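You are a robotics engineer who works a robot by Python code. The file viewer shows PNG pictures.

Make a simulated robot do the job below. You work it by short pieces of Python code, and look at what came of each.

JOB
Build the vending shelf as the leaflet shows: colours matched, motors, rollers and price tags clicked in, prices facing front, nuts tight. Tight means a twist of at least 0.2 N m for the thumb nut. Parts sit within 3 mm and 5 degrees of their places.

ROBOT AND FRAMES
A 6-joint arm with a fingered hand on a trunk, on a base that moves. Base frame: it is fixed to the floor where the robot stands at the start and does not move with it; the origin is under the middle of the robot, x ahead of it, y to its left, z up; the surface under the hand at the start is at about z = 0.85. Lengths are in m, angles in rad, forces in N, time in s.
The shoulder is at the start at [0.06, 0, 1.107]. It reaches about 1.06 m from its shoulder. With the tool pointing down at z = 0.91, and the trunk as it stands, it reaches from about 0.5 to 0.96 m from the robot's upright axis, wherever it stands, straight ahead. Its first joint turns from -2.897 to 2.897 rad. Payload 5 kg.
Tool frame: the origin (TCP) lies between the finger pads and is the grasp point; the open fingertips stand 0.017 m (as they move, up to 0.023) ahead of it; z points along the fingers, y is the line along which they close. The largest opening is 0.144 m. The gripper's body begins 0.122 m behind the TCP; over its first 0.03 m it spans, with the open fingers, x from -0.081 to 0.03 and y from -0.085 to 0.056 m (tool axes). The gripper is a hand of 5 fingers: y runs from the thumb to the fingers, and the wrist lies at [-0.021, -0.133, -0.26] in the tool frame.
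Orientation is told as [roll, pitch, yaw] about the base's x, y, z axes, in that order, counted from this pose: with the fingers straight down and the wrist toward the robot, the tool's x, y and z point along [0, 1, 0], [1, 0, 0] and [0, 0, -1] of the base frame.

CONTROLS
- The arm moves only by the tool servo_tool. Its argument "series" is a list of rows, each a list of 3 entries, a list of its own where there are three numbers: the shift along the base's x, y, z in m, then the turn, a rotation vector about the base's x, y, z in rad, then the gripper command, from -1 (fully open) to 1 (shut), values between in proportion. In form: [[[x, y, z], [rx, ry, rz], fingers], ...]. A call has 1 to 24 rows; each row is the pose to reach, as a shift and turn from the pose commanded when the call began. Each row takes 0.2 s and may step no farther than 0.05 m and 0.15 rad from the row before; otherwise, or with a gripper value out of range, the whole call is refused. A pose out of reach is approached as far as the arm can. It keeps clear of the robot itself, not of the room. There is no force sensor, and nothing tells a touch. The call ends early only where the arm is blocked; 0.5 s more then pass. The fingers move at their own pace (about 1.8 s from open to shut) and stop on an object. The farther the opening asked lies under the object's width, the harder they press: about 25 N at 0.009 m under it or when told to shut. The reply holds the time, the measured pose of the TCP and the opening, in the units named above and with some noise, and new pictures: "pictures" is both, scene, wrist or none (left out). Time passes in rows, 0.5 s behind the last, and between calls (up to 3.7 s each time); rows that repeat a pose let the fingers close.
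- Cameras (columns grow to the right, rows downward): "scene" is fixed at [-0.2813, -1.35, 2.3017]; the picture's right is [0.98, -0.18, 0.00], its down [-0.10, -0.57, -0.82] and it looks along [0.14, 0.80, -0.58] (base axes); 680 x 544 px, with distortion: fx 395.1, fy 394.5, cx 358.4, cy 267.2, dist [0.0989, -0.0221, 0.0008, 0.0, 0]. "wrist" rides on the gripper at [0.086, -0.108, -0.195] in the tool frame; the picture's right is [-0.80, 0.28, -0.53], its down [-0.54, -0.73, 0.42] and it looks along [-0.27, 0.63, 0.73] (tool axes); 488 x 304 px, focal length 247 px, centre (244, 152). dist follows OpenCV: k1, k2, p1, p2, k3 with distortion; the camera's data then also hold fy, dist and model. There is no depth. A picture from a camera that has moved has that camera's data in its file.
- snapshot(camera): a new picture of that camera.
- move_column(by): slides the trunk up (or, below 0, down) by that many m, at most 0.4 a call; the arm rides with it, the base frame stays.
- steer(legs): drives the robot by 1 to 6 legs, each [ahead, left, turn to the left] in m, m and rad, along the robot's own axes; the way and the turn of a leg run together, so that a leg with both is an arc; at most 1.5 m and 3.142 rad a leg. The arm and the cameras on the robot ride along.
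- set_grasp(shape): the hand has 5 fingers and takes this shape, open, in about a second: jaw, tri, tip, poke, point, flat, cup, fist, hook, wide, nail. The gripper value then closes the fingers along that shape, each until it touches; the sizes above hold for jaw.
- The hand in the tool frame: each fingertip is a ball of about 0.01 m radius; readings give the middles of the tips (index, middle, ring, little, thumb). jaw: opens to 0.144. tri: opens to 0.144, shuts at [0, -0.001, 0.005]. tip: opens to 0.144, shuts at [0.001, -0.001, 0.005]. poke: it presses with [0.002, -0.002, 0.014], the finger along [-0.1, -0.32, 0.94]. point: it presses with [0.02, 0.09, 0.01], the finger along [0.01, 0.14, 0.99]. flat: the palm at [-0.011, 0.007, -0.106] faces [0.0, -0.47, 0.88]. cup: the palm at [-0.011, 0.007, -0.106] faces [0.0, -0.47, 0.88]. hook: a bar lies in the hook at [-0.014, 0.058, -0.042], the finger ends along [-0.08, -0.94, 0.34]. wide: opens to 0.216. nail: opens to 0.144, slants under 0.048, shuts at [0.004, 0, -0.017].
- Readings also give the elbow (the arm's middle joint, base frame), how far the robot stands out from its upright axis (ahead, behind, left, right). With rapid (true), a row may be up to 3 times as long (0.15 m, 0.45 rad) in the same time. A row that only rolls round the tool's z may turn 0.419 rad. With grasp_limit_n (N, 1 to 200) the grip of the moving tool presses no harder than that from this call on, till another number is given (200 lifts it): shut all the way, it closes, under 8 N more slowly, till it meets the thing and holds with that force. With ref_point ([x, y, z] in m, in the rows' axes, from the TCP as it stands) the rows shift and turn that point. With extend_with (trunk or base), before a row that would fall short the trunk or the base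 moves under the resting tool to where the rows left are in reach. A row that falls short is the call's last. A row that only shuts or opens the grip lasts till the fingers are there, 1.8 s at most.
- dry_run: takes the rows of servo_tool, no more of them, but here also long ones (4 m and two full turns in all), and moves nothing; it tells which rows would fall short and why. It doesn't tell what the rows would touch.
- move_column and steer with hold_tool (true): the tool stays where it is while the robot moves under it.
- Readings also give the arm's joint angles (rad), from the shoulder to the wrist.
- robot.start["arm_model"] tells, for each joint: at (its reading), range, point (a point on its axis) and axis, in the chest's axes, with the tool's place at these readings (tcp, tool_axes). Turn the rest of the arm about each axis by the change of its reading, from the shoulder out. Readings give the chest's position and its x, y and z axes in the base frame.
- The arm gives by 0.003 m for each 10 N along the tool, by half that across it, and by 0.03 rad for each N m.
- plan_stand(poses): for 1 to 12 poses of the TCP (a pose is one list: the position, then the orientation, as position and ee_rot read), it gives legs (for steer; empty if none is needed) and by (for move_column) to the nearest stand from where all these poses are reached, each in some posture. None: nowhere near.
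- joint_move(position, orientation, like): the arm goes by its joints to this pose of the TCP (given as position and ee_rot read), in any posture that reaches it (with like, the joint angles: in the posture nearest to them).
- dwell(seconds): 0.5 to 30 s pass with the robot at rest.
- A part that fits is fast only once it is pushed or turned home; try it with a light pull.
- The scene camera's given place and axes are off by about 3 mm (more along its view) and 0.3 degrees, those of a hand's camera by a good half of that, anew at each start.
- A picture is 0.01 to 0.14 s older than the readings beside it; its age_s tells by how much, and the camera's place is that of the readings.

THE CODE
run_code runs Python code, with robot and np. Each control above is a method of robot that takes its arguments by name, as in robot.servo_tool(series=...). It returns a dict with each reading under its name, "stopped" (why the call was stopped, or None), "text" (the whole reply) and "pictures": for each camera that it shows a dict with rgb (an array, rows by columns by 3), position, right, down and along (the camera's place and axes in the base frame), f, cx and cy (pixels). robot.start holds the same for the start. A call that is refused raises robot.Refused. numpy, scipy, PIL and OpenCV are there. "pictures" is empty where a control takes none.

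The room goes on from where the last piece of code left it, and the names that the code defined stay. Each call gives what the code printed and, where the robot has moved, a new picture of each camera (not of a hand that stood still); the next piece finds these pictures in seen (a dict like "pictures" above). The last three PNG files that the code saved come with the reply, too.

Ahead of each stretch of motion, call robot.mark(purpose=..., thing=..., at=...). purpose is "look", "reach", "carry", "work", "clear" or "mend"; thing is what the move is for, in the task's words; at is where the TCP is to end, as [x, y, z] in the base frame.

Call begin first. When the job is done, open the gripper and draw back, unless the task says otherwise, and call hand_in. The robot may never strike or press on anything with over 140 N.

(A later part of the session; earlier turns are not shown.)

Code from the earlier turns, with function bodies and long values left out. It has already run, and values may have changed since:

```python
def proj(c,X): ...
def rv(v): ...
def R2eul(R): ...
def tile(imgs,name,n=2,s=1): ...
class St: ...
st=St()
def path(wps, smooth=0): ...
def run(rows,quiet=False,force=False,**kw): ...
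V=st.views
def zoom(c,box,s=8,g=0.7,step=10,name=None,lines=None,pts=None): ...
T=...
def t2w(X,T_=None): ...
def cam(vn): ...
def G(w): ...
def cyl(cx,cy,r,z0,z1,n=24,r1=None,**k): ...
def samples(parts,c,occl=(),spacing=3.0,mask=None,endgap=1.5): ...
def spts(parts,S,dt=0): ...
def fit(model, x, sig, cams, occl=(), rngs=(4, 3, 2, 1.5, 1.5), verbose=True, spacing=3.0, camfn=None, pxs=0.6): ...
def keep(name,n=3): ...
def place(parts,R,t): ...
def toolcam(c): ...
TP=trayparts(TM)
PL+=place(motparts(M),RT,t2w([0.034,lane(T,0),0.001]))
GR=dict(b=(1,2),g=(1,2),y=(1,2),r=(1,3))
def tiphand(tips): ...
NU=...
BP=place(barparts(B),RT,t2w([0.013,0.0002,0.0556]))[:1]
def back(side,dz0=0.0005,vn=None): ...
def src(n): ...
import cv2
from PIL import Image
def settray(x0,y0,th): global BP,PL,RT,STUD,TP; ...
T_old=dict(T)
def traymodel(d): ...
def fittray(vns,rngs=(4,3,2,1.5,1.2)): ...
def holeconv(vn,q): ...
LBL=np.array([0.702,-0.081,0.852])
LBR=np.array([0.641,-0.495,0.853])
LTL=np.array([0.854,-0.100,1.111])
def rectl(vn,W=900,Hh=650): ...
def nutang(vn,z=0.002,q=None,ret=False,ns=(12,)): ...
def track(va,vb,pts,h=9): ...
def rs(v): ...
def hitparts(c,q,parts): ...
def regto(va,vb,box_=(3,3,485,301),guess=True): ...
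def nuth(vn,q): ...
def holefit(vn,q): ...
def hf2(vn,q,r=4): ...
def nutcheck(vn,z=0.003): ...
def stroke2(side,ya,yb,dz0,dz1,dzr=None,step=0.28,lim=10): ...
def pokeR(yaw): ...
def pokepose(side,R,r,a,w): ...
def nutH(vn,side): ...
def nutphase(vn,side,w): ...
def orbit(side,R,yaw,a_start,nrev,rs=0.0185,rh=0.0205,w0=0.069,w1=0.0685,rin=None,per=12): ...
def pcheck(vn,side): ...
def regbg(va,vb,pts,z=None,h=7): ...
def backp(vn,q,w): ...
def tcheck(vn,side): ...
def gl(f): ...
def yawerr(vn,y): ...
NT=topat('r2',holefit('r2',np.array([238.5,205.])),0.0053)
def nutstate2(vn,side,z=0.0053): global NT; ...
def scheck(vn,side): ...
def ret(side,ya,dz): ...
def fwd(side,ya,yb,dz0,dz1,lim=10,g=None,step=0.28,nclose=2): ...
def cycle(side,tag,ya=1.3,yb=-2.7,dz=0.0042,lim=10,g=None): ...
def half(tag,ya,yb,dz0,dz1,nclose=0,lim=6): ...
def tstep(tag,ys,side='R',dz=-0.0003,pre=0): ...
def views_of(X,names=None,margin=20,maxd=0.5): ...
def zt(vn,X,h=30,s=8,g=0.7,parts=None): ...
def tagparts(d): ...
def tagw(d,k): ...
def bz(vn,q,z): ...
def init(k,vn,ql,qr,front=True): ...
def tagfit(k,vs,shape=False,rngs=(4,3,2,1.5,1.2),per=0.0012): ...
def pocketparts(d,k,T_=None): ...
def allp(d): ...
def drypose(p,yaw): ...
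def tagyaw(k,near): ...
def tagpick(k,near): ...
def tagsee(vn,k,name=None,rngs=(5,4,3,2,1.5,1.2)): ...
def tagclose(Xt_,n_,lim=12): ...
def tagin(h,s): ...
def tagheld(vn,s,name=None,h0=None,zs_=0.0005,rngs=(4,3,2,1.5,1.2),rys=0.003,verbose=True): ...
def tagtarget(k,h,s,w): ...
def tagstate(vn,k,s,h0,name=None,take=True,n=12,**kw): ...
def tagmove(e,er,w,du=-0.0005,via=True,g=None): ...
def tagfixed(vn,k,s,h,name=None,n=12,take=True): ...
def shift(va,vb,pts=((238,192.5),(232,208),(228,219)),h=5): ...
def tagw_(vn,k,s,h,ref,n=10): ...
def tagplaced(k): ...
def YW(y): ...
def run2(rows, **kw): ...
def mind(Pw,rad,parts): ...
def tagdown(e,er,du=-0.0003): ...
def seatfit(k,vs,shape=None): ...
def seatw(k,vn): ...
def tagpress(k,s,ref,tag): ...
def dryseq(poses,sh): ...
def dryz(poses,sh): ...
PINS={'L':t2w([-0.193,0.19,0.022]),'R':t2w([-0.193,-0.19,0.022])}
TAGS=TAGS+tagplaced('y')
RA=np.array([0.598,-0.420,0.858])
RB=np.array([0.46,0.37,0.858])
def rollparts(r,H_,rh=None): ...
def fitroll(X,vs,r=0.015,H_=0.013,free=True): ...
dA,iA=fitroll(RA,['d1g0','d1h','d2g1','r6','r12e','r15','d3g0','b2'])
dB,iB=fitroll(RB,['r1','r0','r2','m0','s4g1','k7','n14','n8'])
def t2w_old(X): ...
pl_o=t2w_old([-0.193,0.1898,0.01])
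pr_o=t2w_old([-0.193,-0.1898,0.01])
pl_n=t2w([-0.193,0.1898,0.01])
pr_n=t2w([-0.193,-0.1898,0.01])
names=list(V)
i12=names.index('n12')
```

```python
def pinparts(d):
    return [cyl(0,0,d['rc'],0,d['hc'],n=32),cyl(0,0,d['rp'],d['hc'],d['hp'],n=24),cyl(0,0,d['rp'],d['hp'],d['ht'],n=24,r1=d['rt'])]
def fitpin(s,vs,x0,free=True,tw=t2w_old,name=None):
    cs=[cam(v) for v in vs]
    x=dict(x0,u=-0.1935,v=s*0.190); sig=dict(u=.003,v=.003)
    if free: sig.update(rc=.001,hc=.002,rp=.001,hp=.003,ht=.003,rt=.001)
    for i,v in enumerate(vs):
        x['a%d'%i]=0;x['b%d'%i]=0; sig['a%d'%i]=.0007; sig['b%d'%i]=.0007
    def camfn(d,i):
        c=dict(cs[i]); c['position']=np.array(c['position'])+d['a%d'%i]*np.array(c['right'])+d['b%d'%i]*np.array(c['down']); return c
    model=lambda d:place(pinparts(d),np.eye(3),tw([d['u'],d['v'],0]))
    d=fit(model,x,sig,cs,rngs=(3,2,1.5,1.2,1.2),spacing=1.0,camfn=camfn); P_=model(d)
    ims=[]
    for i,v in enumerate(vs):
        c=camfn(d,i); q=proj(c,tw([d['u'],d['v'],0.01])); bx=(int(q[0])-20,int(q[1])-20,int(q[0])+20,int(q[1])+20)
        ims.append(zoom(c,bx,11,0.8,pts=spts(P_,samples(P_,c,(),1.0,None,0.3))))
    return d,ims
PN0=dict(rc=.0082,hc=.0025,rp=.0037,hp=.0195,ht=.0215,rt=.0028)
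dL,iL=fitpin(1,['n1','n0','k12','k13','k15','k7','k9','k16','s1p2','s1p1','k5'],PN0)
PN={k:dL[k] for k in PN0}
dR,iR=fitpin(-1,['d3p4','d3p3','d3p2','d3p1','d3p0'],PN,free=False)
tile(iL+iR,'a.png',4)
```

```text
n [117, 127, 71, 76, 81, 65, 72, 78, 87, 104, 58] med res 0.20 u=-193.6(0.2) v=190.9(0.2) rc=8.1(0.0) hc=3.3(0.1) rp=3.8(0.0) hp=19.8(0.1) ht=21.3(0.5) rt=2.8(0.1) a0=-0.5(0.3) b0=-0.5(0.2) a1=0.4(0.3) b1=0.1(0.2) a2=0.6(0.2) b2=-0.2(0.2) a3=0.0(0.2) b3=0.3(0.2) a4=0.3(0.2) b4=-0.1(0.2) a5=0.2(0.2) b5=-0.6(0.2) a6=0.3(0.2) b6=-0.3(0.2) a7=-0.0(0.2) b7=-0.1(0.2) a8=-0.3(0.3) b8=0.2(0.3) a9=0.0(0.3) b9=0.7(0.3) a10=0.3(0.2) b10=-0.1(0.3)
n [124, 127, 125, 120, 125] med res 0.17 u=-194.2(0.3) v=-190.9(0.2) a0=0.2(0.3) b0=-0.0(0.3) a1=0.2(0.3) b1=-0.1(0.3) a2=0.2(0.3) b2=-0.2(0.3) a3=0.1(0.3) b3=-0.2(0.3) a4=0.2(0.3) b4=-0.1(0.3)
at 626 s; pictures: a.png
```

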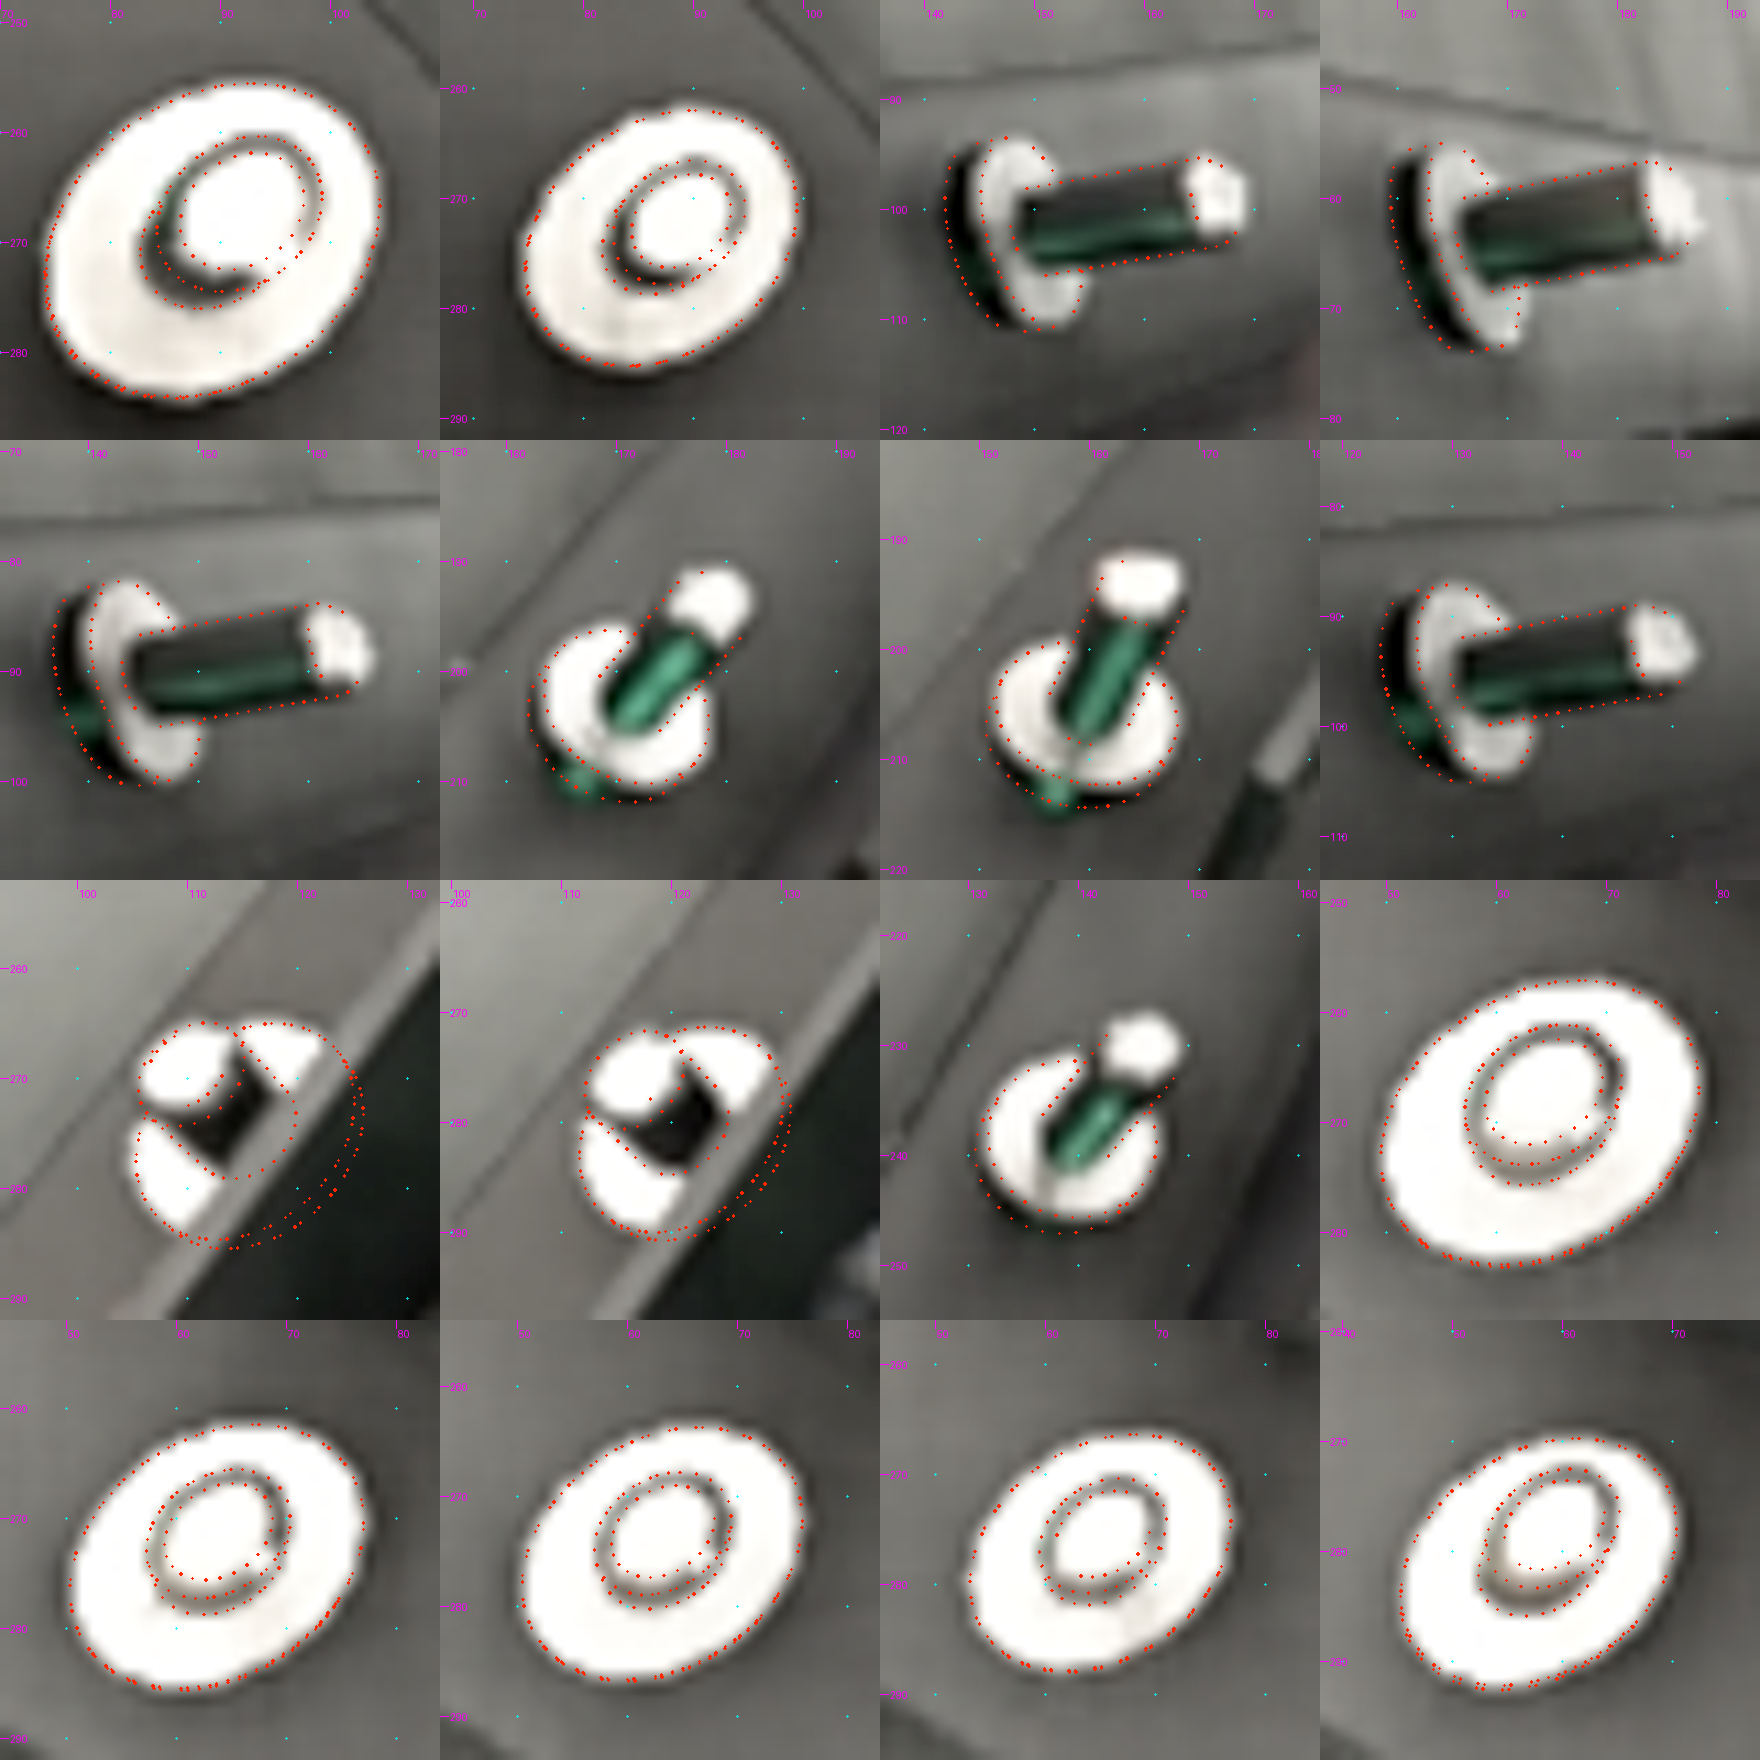

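```python
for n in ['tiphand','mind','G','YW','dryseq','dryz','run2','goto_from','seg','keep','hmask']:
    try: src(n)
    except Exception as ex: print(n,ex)
for v in ['t55b','t53','t50','t51','r0','r1','r2','r3','n0','n1','n2']:
    print(v,(np.array(V[v]['tips'])*1000).round(1).tolist(), {k:V[v][k] for k in V[v] if k in('gripper_width','width','w')})
print(V['t55b'].keys()); print(st.r['text'])
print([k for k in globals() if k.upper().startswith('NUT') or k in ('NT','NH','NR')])
```

```text
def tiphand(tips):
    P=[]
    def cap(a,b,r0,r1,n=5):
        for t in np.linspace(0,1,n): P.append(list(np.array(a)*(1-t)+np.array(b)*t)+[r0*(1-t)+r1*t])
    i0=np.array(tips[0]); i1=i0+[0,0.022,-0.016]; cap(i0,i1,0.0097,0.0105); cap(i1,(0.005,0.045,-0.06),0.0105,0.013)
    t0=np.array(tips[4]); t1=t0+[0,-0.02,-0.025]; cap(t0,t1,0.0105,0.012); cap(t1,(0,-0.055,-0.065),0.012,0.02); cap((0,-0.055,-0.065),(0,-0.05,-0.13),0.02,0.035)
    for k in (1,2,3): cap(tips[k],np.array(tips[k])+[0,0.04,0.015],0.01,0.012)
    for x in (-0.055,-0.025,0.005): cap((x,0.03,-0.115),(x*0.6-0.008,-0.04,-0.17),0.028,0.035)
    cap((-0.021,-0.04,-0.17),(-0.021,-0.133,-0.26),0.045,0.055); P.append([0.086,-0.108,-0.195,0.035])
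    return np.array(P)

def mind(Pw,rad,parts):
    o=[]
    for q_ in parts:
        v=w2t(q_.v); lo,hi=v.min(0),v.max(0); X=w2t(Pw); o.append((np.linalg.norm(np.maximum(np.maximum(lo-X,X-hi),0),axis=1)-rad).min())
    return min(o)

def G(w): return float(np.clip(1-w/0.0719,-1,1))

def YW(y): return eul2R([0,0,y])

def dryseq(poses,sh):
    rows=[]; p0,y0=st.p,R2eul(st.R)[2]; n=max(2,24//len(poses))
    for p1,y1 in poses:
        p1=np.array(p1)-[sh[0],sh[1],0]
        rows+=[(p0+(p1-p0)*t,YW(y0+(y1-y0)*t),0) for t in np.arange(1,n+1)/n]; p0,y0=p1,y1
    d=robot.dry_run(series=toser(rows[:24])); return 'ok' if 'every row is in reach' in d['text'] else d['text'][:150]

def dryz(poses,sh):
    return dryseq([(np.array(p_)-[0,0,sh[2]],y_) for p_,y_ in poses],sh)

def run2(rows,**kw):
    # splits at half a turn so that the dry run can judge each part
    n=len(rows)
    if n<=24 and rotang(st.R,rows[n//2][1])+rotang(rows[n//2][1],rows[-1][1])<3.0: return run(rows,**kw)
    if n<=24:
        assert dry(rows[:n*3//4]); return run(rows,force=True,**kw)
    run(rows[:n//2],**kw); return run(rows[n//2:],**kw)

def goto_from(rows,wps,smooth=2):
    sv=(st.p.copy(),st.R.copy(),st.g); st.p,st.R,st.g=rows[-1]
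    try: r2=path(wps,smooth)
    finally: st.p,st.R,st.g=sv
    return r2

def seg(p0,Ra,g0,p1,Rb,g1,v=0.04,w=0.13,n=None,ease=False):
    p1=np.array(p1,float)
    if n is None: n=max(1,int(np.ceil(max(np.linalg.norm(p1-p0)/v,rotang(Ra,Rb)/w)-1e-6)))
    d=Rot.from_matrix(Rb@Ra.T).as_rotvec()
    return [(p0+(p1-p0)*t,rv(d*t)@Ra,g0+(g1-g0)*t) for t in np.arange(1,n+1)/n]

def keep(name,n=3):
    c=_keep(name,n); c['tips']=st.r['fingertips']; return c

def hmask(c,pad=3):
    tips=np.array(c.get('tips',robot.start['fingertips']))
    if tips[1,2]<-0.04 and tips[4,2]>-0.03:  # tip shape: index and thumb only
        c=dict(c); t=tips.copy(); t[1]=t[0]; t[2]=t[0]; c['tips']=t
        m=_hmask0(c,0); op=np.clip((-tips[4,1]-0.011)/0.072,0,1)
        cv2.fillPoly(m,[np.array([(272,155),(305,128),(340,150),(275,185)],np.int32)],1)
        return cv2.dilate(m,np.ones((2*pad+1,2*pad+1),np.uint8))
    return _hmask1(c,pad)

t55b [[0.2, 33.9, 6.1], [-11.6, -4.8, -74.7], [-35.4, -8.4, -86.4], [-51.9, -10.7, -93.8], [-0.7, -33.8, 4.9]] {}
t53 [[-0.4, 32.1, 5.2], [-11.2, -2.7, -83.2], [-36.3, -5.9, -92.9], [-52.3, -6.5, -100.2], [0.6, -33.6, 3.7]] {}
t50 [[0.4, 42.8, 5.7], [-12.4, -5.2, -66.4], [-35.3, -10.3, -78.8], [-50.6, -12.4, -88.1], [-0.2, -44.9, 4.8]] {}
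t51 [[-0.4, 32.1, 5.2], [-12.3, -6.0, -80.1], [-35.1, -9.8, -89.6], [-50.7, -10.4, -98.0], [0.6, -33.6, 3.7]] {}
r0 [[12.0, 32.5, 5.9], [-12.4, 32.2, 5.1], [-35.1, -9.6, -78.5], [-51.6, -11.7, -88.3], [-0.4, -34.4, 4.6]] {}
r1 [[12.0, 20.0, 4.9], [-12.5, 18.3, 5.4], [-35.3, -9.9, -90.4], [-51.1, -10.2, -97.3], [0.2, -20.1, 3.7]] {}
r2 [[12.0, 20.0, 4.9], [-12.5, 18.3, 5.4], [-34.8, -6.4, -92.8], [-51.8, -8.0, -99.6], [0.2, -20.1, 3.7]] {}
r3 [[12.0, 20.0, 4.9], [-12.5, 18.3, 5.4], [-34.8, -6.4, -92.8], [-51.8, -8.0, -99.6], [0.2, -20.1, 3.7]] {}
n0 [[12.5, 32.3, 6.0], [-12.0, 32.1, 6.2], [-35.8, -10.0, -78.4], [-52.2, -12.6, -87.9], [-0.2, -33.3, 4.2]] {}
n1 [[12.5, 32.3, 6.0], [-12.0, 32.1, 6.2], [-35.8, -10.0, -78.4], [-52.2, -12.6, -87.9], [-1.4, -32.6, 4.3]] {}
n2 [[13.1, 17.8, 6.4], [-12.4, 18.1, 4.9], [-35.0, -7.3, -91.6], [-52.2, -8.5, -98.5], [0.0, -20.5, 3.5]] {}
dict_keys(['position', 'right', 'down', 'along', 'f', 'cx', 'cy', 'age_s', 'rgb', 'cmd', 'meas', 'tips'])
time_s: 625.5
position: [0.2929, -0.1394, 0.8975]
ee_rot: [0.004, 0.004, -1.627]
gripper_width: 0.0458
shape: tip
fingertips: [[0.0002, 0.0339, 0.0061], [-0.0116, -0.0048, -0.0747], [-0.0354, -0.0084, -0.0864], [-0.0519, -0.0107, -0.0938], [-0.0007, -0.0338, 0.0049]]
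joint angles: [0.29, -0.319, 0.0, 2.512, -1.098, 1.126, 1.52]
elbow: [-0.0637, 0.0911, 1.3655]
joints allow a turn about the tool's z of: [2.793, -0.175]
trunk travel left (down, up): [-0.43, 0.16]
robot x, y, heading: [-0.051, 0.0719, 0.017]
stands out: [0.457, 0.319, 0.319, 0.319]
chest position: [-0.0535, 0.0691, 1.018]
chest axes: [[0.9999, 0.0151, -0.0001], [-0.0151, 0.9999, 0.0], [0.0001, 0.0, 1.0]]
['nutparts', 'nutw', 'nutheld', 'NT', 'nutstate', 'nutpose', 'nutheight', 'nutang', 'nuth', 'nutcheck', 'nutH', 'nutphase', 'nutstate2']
at 626 s; pictures: none, as the robot has not moved
```

```python
print(NT); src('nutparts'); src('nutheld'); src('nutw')
for v in ['r0','r1','r2','n0','n1','n2']:
    print(v,np.round(V[v]['cmd'][0],4),np.round(V[v]['meas'][0],4) if isinstance(V[v]['meas'],(tuple,list)) else V[v]['meas'])
tile([zoom(V[v],(170,140,300,280),7,0.6) for v in ['r0','r1','r2','t51']],'a.png',2)
print(robot.start['text'][:3000])
```

```text
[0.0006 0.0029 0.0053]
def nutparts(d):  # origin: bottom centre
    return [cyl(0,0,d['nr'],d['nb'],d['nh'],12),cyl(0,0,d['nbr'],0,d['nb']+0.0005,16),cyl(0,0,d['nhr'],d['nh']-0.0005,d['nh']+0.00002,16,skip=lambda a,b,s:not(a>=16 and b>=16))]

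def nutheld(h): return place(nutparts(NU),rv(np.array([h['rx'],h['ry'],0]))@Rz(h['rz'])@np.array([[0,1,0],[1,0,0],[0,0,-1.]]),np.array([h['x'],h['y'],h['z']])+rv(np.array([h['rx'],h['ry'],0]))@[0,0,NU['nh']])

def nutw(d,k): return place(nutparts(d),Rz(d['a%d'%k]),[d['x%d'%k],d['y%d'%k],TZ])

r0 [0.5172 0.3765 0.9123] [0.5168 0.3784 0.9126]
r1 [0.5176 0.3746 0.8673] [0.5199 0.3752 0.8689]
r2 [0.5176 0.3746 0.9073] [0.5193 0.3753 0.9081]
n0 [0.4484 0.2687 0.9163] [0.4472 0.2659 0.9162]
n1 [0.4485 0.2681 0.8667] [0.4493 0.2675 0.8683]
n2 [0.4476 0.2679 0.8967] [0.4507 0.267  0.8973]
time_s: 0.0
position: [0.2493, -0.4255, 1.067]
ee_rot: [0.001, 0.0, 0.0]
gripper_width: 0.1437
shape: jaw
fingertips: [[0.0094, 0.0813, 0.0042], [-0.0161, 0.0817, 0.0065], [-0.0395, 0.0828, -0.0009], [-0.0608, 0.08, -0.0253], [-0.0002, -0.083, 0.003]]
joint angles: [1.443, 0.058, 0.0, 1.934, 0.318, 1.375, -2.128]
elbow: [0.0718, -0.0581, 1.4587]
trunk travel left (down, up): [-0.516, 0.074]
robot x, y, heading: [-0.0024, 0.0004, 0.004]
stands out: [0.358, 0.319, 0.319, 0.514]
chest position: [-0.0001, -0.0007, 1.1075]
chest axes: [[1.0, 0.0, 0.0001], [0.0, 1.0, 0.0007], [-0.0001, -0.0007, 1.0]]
at 626 s; pictures: a.png
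```

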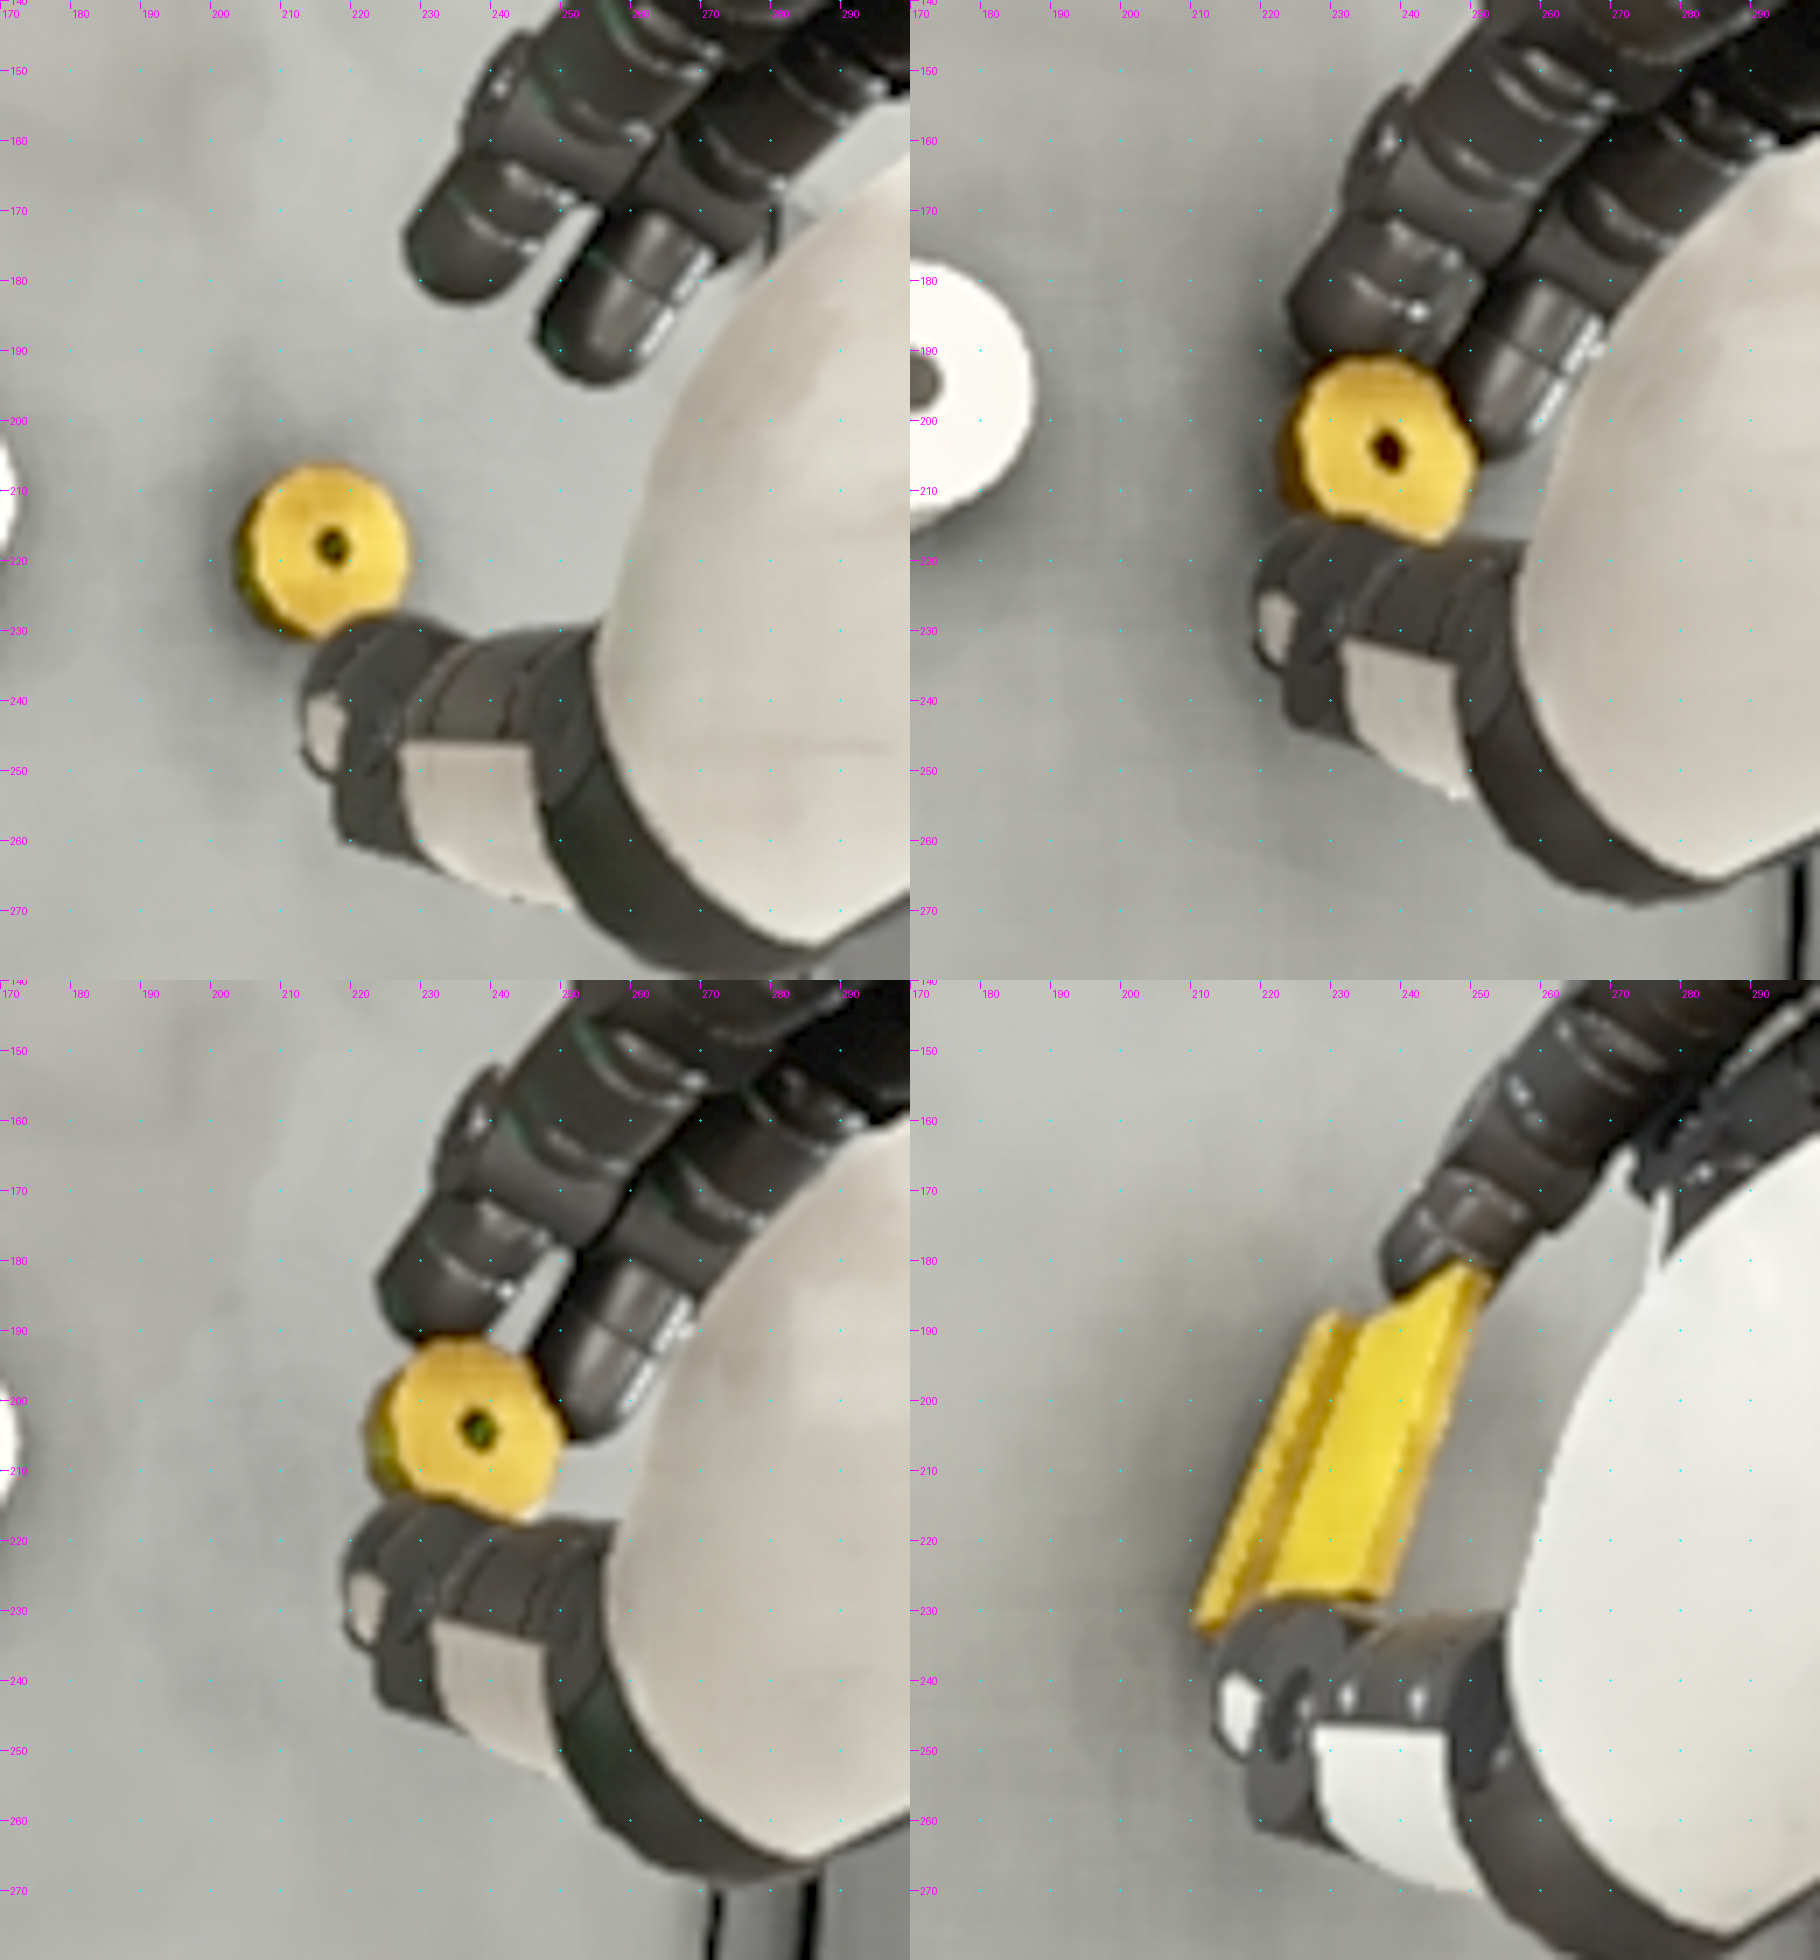

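```python
print(NU)
RA=np.array([dA['x'],dA['y'],0.8488]); RB=np.array([dB['x'],dB['y'],0.8488]); RH=0.0137; RR=0.015
PINU,PINV=-0.1939,0.1909
PR_=t2w([PINU,-PINV,0]); PL_=t2w([PINU,PINV,0]); print(RA,RB,PR_,PL_)
th=T['th']; y0=R2eul(st.R)[2]; print(y0,th)
up=st.p+[0,0,0.07]
for sh in [(0,0,0),(-0.06,0,0),(-0.1,0,0),(-0.15,0,0)]:
    print(sh)
    for ya in (-1.0,-0.6,-0.3,th):
        print(' A',ya,dryz([(up,y0),(RA+[0,0,0.10],ya),(RA+[0,0,0.018],ya),(RA+[0,0,0.12],ya),(PR_+[0,0,0.09],th),(PR_+[0,0,0.01],th)],sh))
    print(' B',dryz([(up,y0),(PR_+[0,0,0.12],th),(t2w([-0.15,0,0.13]),0.2),(RB+[0,0,0.14],0.5),(RB+[0,0,0.018],0.5),(PL_+[0,0,0.09],th),(PL_+[0,0,0.01],th)],sh))
```

```text
{'nr': 0.0136, 'nb': np.float64(0.003600529171357044), 'nh': 0.0145, 'nbr': 0.008, 'nhr': 0.003, 'x1': np.float64(0.44929570466753915), 'y1': np.float64(0.2687827148031084), 'a1': np.float64(0.17649442799443824), 'x2': np.float64(0.519154016863532), 'y2': np.float64(0.37859456972251576), 'a2': np.float64(0.0447313437112577)}
[ 0.5956 -0.4167  0.8488] [0.4533 0.3691 0.8488] [ 0.3408 -0.2048  0.8603] [0.3592 0.1766 0.8603]
-1.6266440027572031 -0.048375988764753436
(0, 0, 0)
 A -1.0 ok
 A -0.6 ok
 A -0.3 ok
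 A -0.048375988764753436 ok
 B would fall short: row 5, 6, 7, 8, 9, 19, 20, 21 (row 5: the arm would meet the robot's body; short by 0.03 m and 0.559 rad; no clear posture reaches t
(-0.06, 0, 0)
 A -1.0 ok
 A -0.6 ok
 A -0.3 ok
 A -0.048375988764753436 ok
 B ok
(-0.1, 0, 0)
 A -1.0 ok
 A -0.6 ok
 A -0.3 ok
 A -0.048375988764753436 would fall short: row 8, 9, 15, 16 (row 8: the arm is stretched; short by 0.006 m and 0.017 rad; another posture of the arm reaches the last pose; wit
 B ok
(-0.15, 0, 0)
 A -1.0 would fall short: row 8, 9, 10, 14, 15, 16 (row 8: the arm is stretched; short by 0.015 m and 0.017 rad; another posture of the arm reaches the last p
 A -0.6 would fall short: row 8, 9, 15, 16 (row 8: the arm is stretched; short by 0.01 m and 0.017 rad; another posture of the arm reaches the last pose; with
 A -0.3 would fall short: row 8, 9, 10, 11, 12, 13, 14, 15, 16 (row 8: the arm is stretched; short by 0.021 m and 0.07 rad; another posture of the arm reaches
 A -0.048375988764753436 would fall short: row 8, 9, 10, 11, 12, 13, 14, 15, 16, 17 (row 8: the arm is stretched; short by 0.034 m and 0.122 rad; another posture of the arm re
 B ok
at 626 s; pictures: scene, wrist
```

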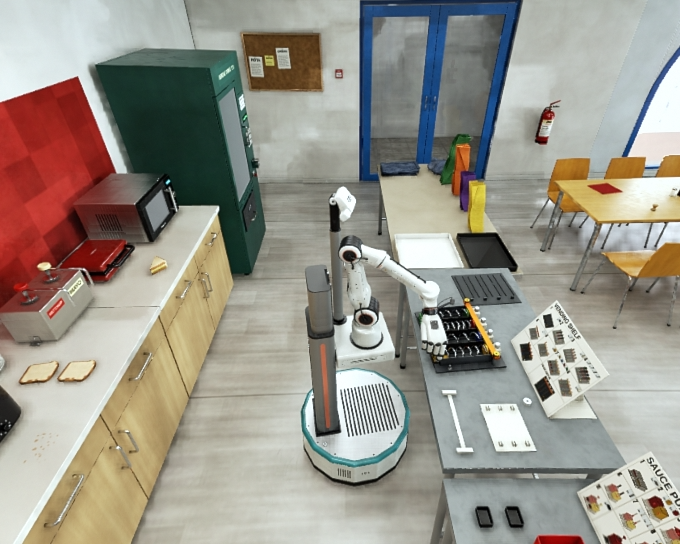

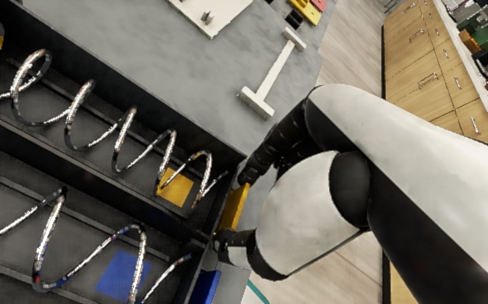

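```python
p=st.p.copy(); R=st.R.copy(); YA=-0.55; GO=G(0.046)
robot.mark(purpose='clear',thing='price tag',at=[float(x) for x in p+[0,0,0.045]])
run([(p,R,G(0.056)),(p+[0,0,0.015],R,G(0.06)),(p+[0,0,0.045],R,G(0.06))],grasp_limit_n=12)
keep('u0',n=1)
RAh=RA+[0,0,0.066]-YW(YA)@np.array([0,0.0015,0])
robot.mark(purpose='reach',thing='roller',at=[float(x) for x in RA+[0,0,0.019]])
rows=path([(st.p+[0.012,-0.02,0.03],YW(-1.55),G(0.056),0.04),(np.array([0.555,-0.39,0.965]),YW(-0.65),GO,0.046,0.13),(RAh+[0,0,0.012],YW(YA),GO,0.032),(RAh,None,GO)],smooth=2)
print(len(rows)); 
for r_ in rows:
    Hm=tiphand(V['t50']['tips']); Pw=r_[0]+Hm[:,:3]@r_[1].T; print(np.round(r_[0],3),round(R2eul(r_[1])[2],2),round(mind(Pw,Hm[:,3],TP+PL+BP+TAGS)*1000),end=' | ')
run(rows); keep('u1')
```

```text
t 627.4 pos [0.2934, -0.1382, 0.9452] err mm [ 0.9 -1.5  1.9] rot err [ 0.004 -0.004 -0.   ] w 0.0585 stopped None
12
[ 0.312 -0.16   0.962] -1.54 41 | [ 0.337 -0.186  0.97 ] -1.44 60 | [ 0.367 -0.215  0.971] -1.32 49 | [ 0.398 -0.244  0.97 ] -1.21 48 | [ 0.43  -0.273  0.969] -1.1 60 | [ 0.461 -0.303  0.968] -0.99 81 | [ 0.492 -0.332  0.967] -0.88 100 | [ 0.523 -0.36   0.965] -0.77 110 | [ 0.551 -0.384  0.958] -0.67 125 | [ 0.573 -0.401  0.945] -0.61 136 | [ 0.587 -0.411  0.929] -0.57 142 | [ 0.594 -0.416  0.915] -0.55 145 | t 631.0 pos [0.5955, -0.4173, 0.9148] err mm [ 1.2 -1.4 -0. ] rot err [ 0.001  0.    -0.   ] w 0.0479 stopped None
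at 631 s; pictures: scene, wrist
```

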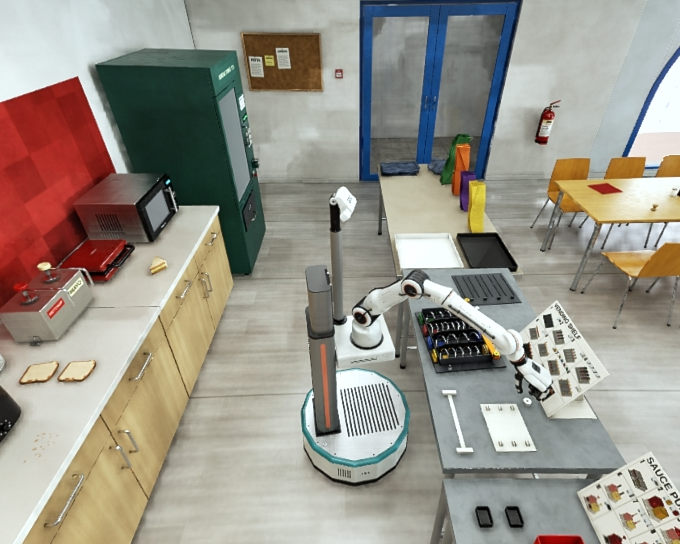

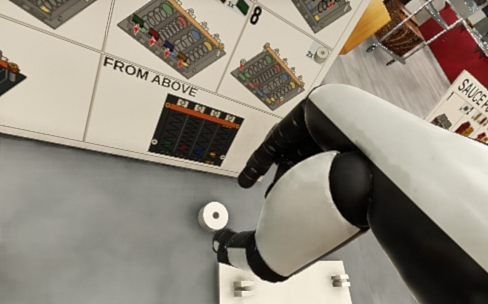

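```python
def rolltab(vn,X0,name=None):
    c=cam(vn); m=np.zeros((304,488),np.uint8); ct=toolcam(V[vn]); q=proj(ct,np.array(V[vn]['tips'])[4]); cv2.circle(m,(int(q[0]),int(q[1])),14,1,-1); c['mask']=m
    model=lambda d:place(rollparts(d['r'],RH),np.eye(3),np.array([d['x'],d['y'],d['z']]))
    d=fit(model,dict(x=X0[0],y=X0[1],z=0.8488,r=0.0152),dict(x=.005,y=.005,z=.0008,r=.0002),[c],rngs=(5,4,3,2,1.5,1.2),spacing=1.0); P_=model(d)
    X=np.array([d['x'],d['y'],d['z']]); pm=np.array(V[vn]['meas'][0]); print('roller',X.round(4),'meas-cmd',((pm-st.p)*1000).round(1),'in tool',(st.R.T@(X-pm)*1000).round(1))
    if name:
        q=proj(c,X); bx=(int(q[0])-40,int(q[1])-45,int(q[0])+50,int(q[1])+40); zoom(c,bx,9,1.0,pts=spts(P_,samples(P_,c,(),1.5,m,0.3)),name=name)
    return X,pm
XA,pm=rolltab('u1',RA,'a.png')
# rectified leaflet part
c=cam('u1'); ex=(np.array(LBR)-np.array(LBL)); ey=(np.array(LTL)-np.array(LBL))
Wd,Hd=1500,900; ss,tt=np.meshgrid(np.linspace(0.3,1.02,Wd),np.linspace(0.62,-0.02,Hd))
Xs=np.array(LBL)+ss[...,None]*ex+tt[...,None]*ey; q=proj(c,Xs.reshape(-1,3)).reshape(Hd,Wd,2).astype(np.float32)-0.5
Image.fromarray(cv2.remap(V['u1']['rgb'],q[...,0],q[...,1],cv2.INTER_CUBIC)).save('b.png')
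```

```text
n [59] med res 0.09 x=597.1(0.2) y=-416.3(0.4) z=848.8(0.8) r=15.3(0.1)
roller [ 0.5971 -0.4163  0.8488] meas-cmd [ 1.2 -1.4 -0. ] in tool [ 1.6  0.8 66. ]
at 631 s; pictures: a.png, b.png
```

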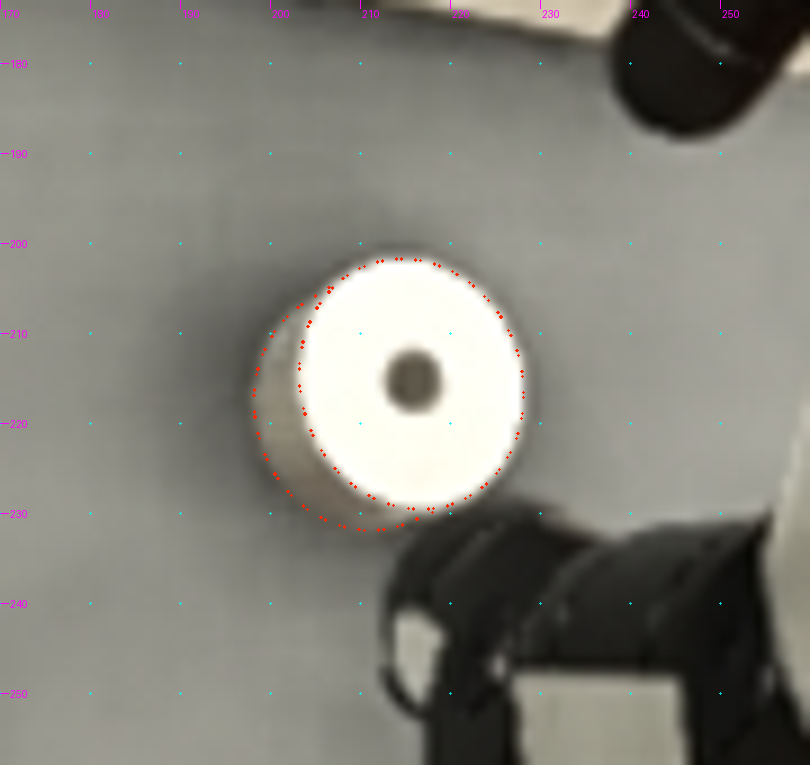

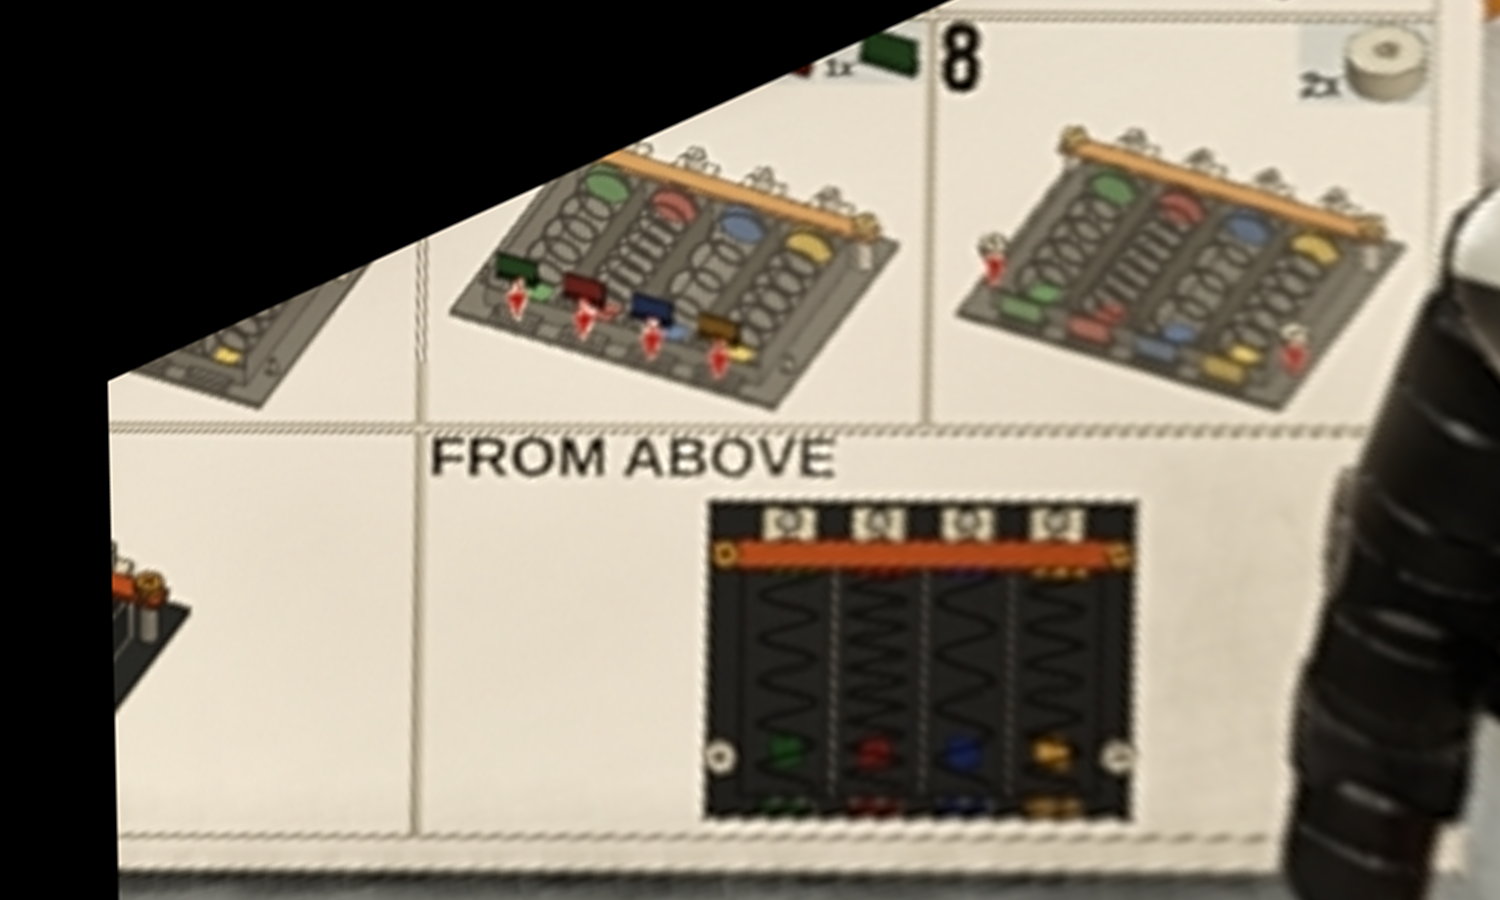

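```python
pg=st.p+st.R@np.array([0.0014,-0.0007,0]); pg[2]=0.8676
cs_=[bz('u1',np.array(q_),0.855) for q_ in [(218,263),(343,261)]]; print([ (st.R.T@(c_-pg)*1000).round(0) for c_ in cs_])
assert (st.R.T@(cs_[0]-pg))[1]<-0.05
GR=G(0.018); R=st.R.copy()
robot.mark(purpose='reach',thing='roller',at=[float(x) for x in pg])
run([(pg+[0,0,dz],R,GO) for dz in (0.030,0.015,0.005,0.0005)]+[(pg,R,GO),(pg,R,GR),(pg,R,GR)],grasp_limit_n=9); keep('u2'); print(st.r['fingertips'])
zoom(V['u2'],(180,150,290,270),8,0.8,name='a.png');
```

```text
[array([-25., -38.,  13.]), array([-210.,   42.,   13.])]
Traceback (most recent call last):
  File "code358", line 3, in <module>
    assert (st.R.T@(cs_[0]-pg))[1]<-0.05
           ^^^^^^^^^^^^^^^^^^^^^^^^^^^^^
AssertionError
at 631 s; pictures: none, as the robot has not moved
```

```python
print([ (st.R.T@(bz('u1',np.array(q_),z_)-pg)*1000).round(0) for q_,z_ in [((219,302),0.855),((243,285),0.875)]])
GR=G(0.018); R=st.R.copy()
robot.mark(purpose='reach',thing='roller',at=[float(x) for x in pg])
run([(pg+[0,0,dz],R,GO) for dz in (0.030,0.015,0.005,0.0005)]+[(pg,R,GO),(pg,R,GR),(pg,R,GR)],grasp_limit_n=9); keep('u2'); print(st.r['fingertips'])
zoom(V['u2'],(180,150,290,270),8,0.8,name='a.png');
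```

```text
[array([-39., -70.,  13.]), array([-49., -51.,  -7.])]
t 633.7 pos [0.5943, -0.4166, 0.8687] err mm [-0.2 -2.3  1.1] rot err [ 0.001  0.002 -0.   ] w 0.0273 stopped None
[[0.0012, 0.0224, 0.0056], [-0.0123, -0.0063, -0.0786], [-0.0351, -0.0091, -0.0892], [-0.05, -0.0096, -0.0974], [-0.0004, -0.0246, 0.0043]]
at 634 s; pictures: scene, wrist, a.png
```

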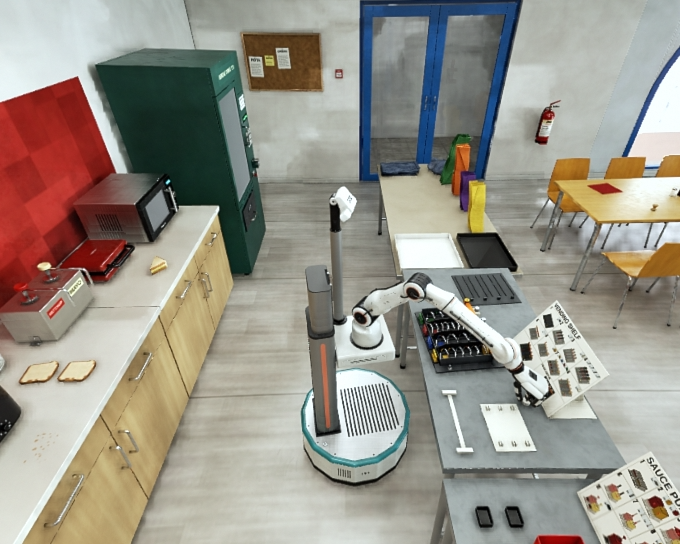

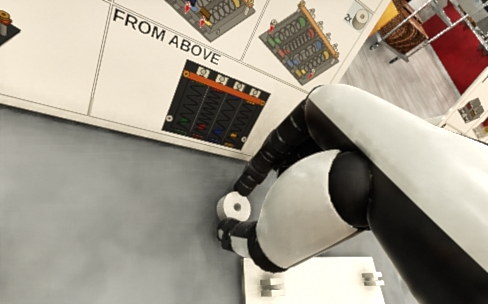

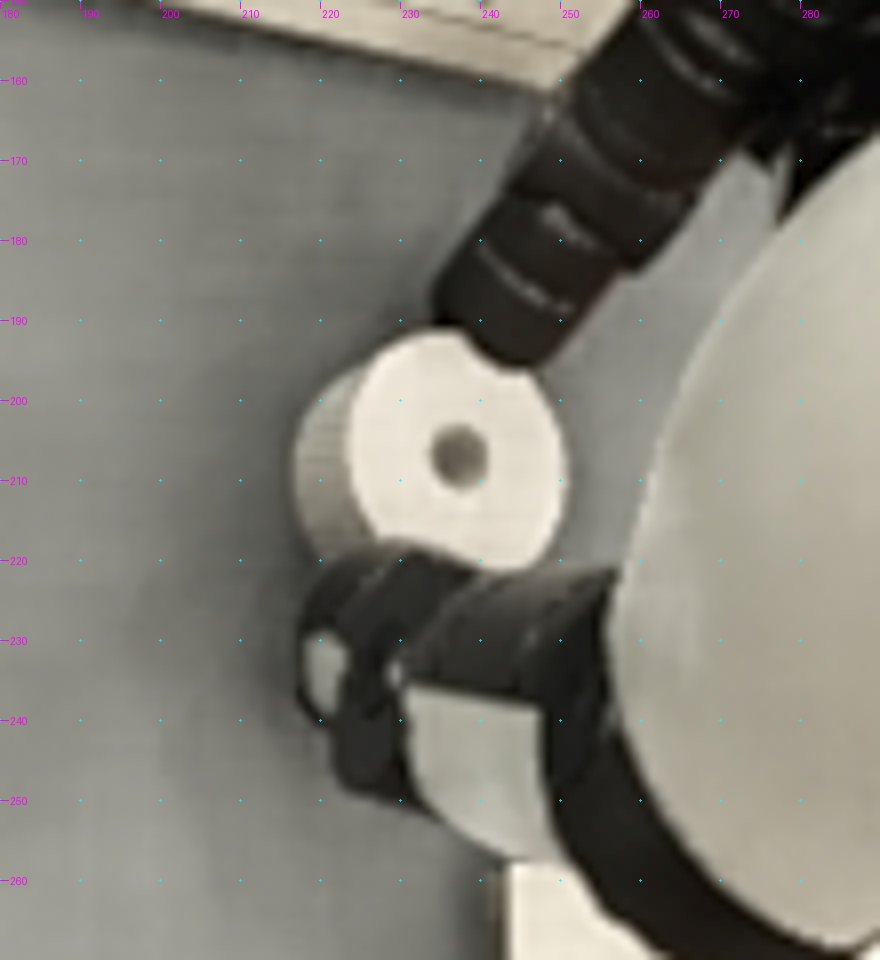

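```python
def rollin(h): # pose in tool frame: (R, origin at bottom centre), h gives the centre of the top face
    Rl=rv(np.array([h['rx'],h['ry'],0]))@np.array([[0,1,0],[1,0,0],[0,0,-1.]]); return Rl,np.array([h['x'],h['y'],h['z']])-Rl@[0,0,RH]
def rollp(r=0.0152,rh=0.0039): return [cyl(0,0,r,0,RH,n=36),cyl(0,0,rh,RH-0.0005,RH+0.00002,16,skip=lambda a,b,s:not(a>=16 and b>=16))]
def rollmask(vn):
    c=toolcam(V[vn]); m=np.zeros((304,488),np.uint8); tips=np.array(V[vn]['tips'])
    q=proj(c,tips[4]); cv2.circle(m,(int(q[0]),int(q[1])),13,1,-1); cv2.rectangle(m,(int(q[0]),int(q[1])-10),(300,303),1,-1)
    q=proj(c,tips[0]); cv2.circle(m,(int(q[0]),int(q[1])),11,1,-1); return m
def rollheld(vn,h0=None,name=None,zs=0.002,rs=0.05,rr=0.0001,r0=0.0152):
    c=toolcam(V[vn]); m=rollmask(vn); c['mask']=m
    model=lambda h:place(rollp(h['r'],h['rh']),*rollin(h))
    h=fit(model,dict(dict(x=0,y=0,z=0.006,rx=0,ry=0,rh=0.0039),**dict(h0 or {},r=r0)),dict(x=.003,y=.003,z=zs,rx=rs,ry=rs,r=rr,rh=.0005),[c],rngs=(4,3,2,1.5,1.2),spacing=0.8,pxs=0.3)
    if name:
        P_=model(h); tile([zoom(c,(205,175,265,235),14,0.9),zoom(c,(205,175,265,235),14,0.9,pts=spts(P_,samples(P_,c,(),1.0,m,0.3)))],name,2)
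    return h
hA=rollheld('u2',name='a.png',rs=0.003,zs=0.001,rr=0.0003)
hA2=rollheld('u2',hA,zs=0.003,rr=0.00005,r0=0.01505)
```

```text
n [53] med res 0.07 x=0.6(0.4) y=0.5(0.5) z=5.9(0.9) rx=-0.3(2.9) ry=0.2(2.9) r=15.3(0.1) rh=3.9(0.1)
n [53] med res 0.08 x=1.7(0.4) y=-0.9(0.5) z=3.3(0.9) rx=-16.2(14.4) ry=3.7(9.6) r=15.1(0.0) rh=3.9(0.1)
at 634 s; pictures: a.png
```

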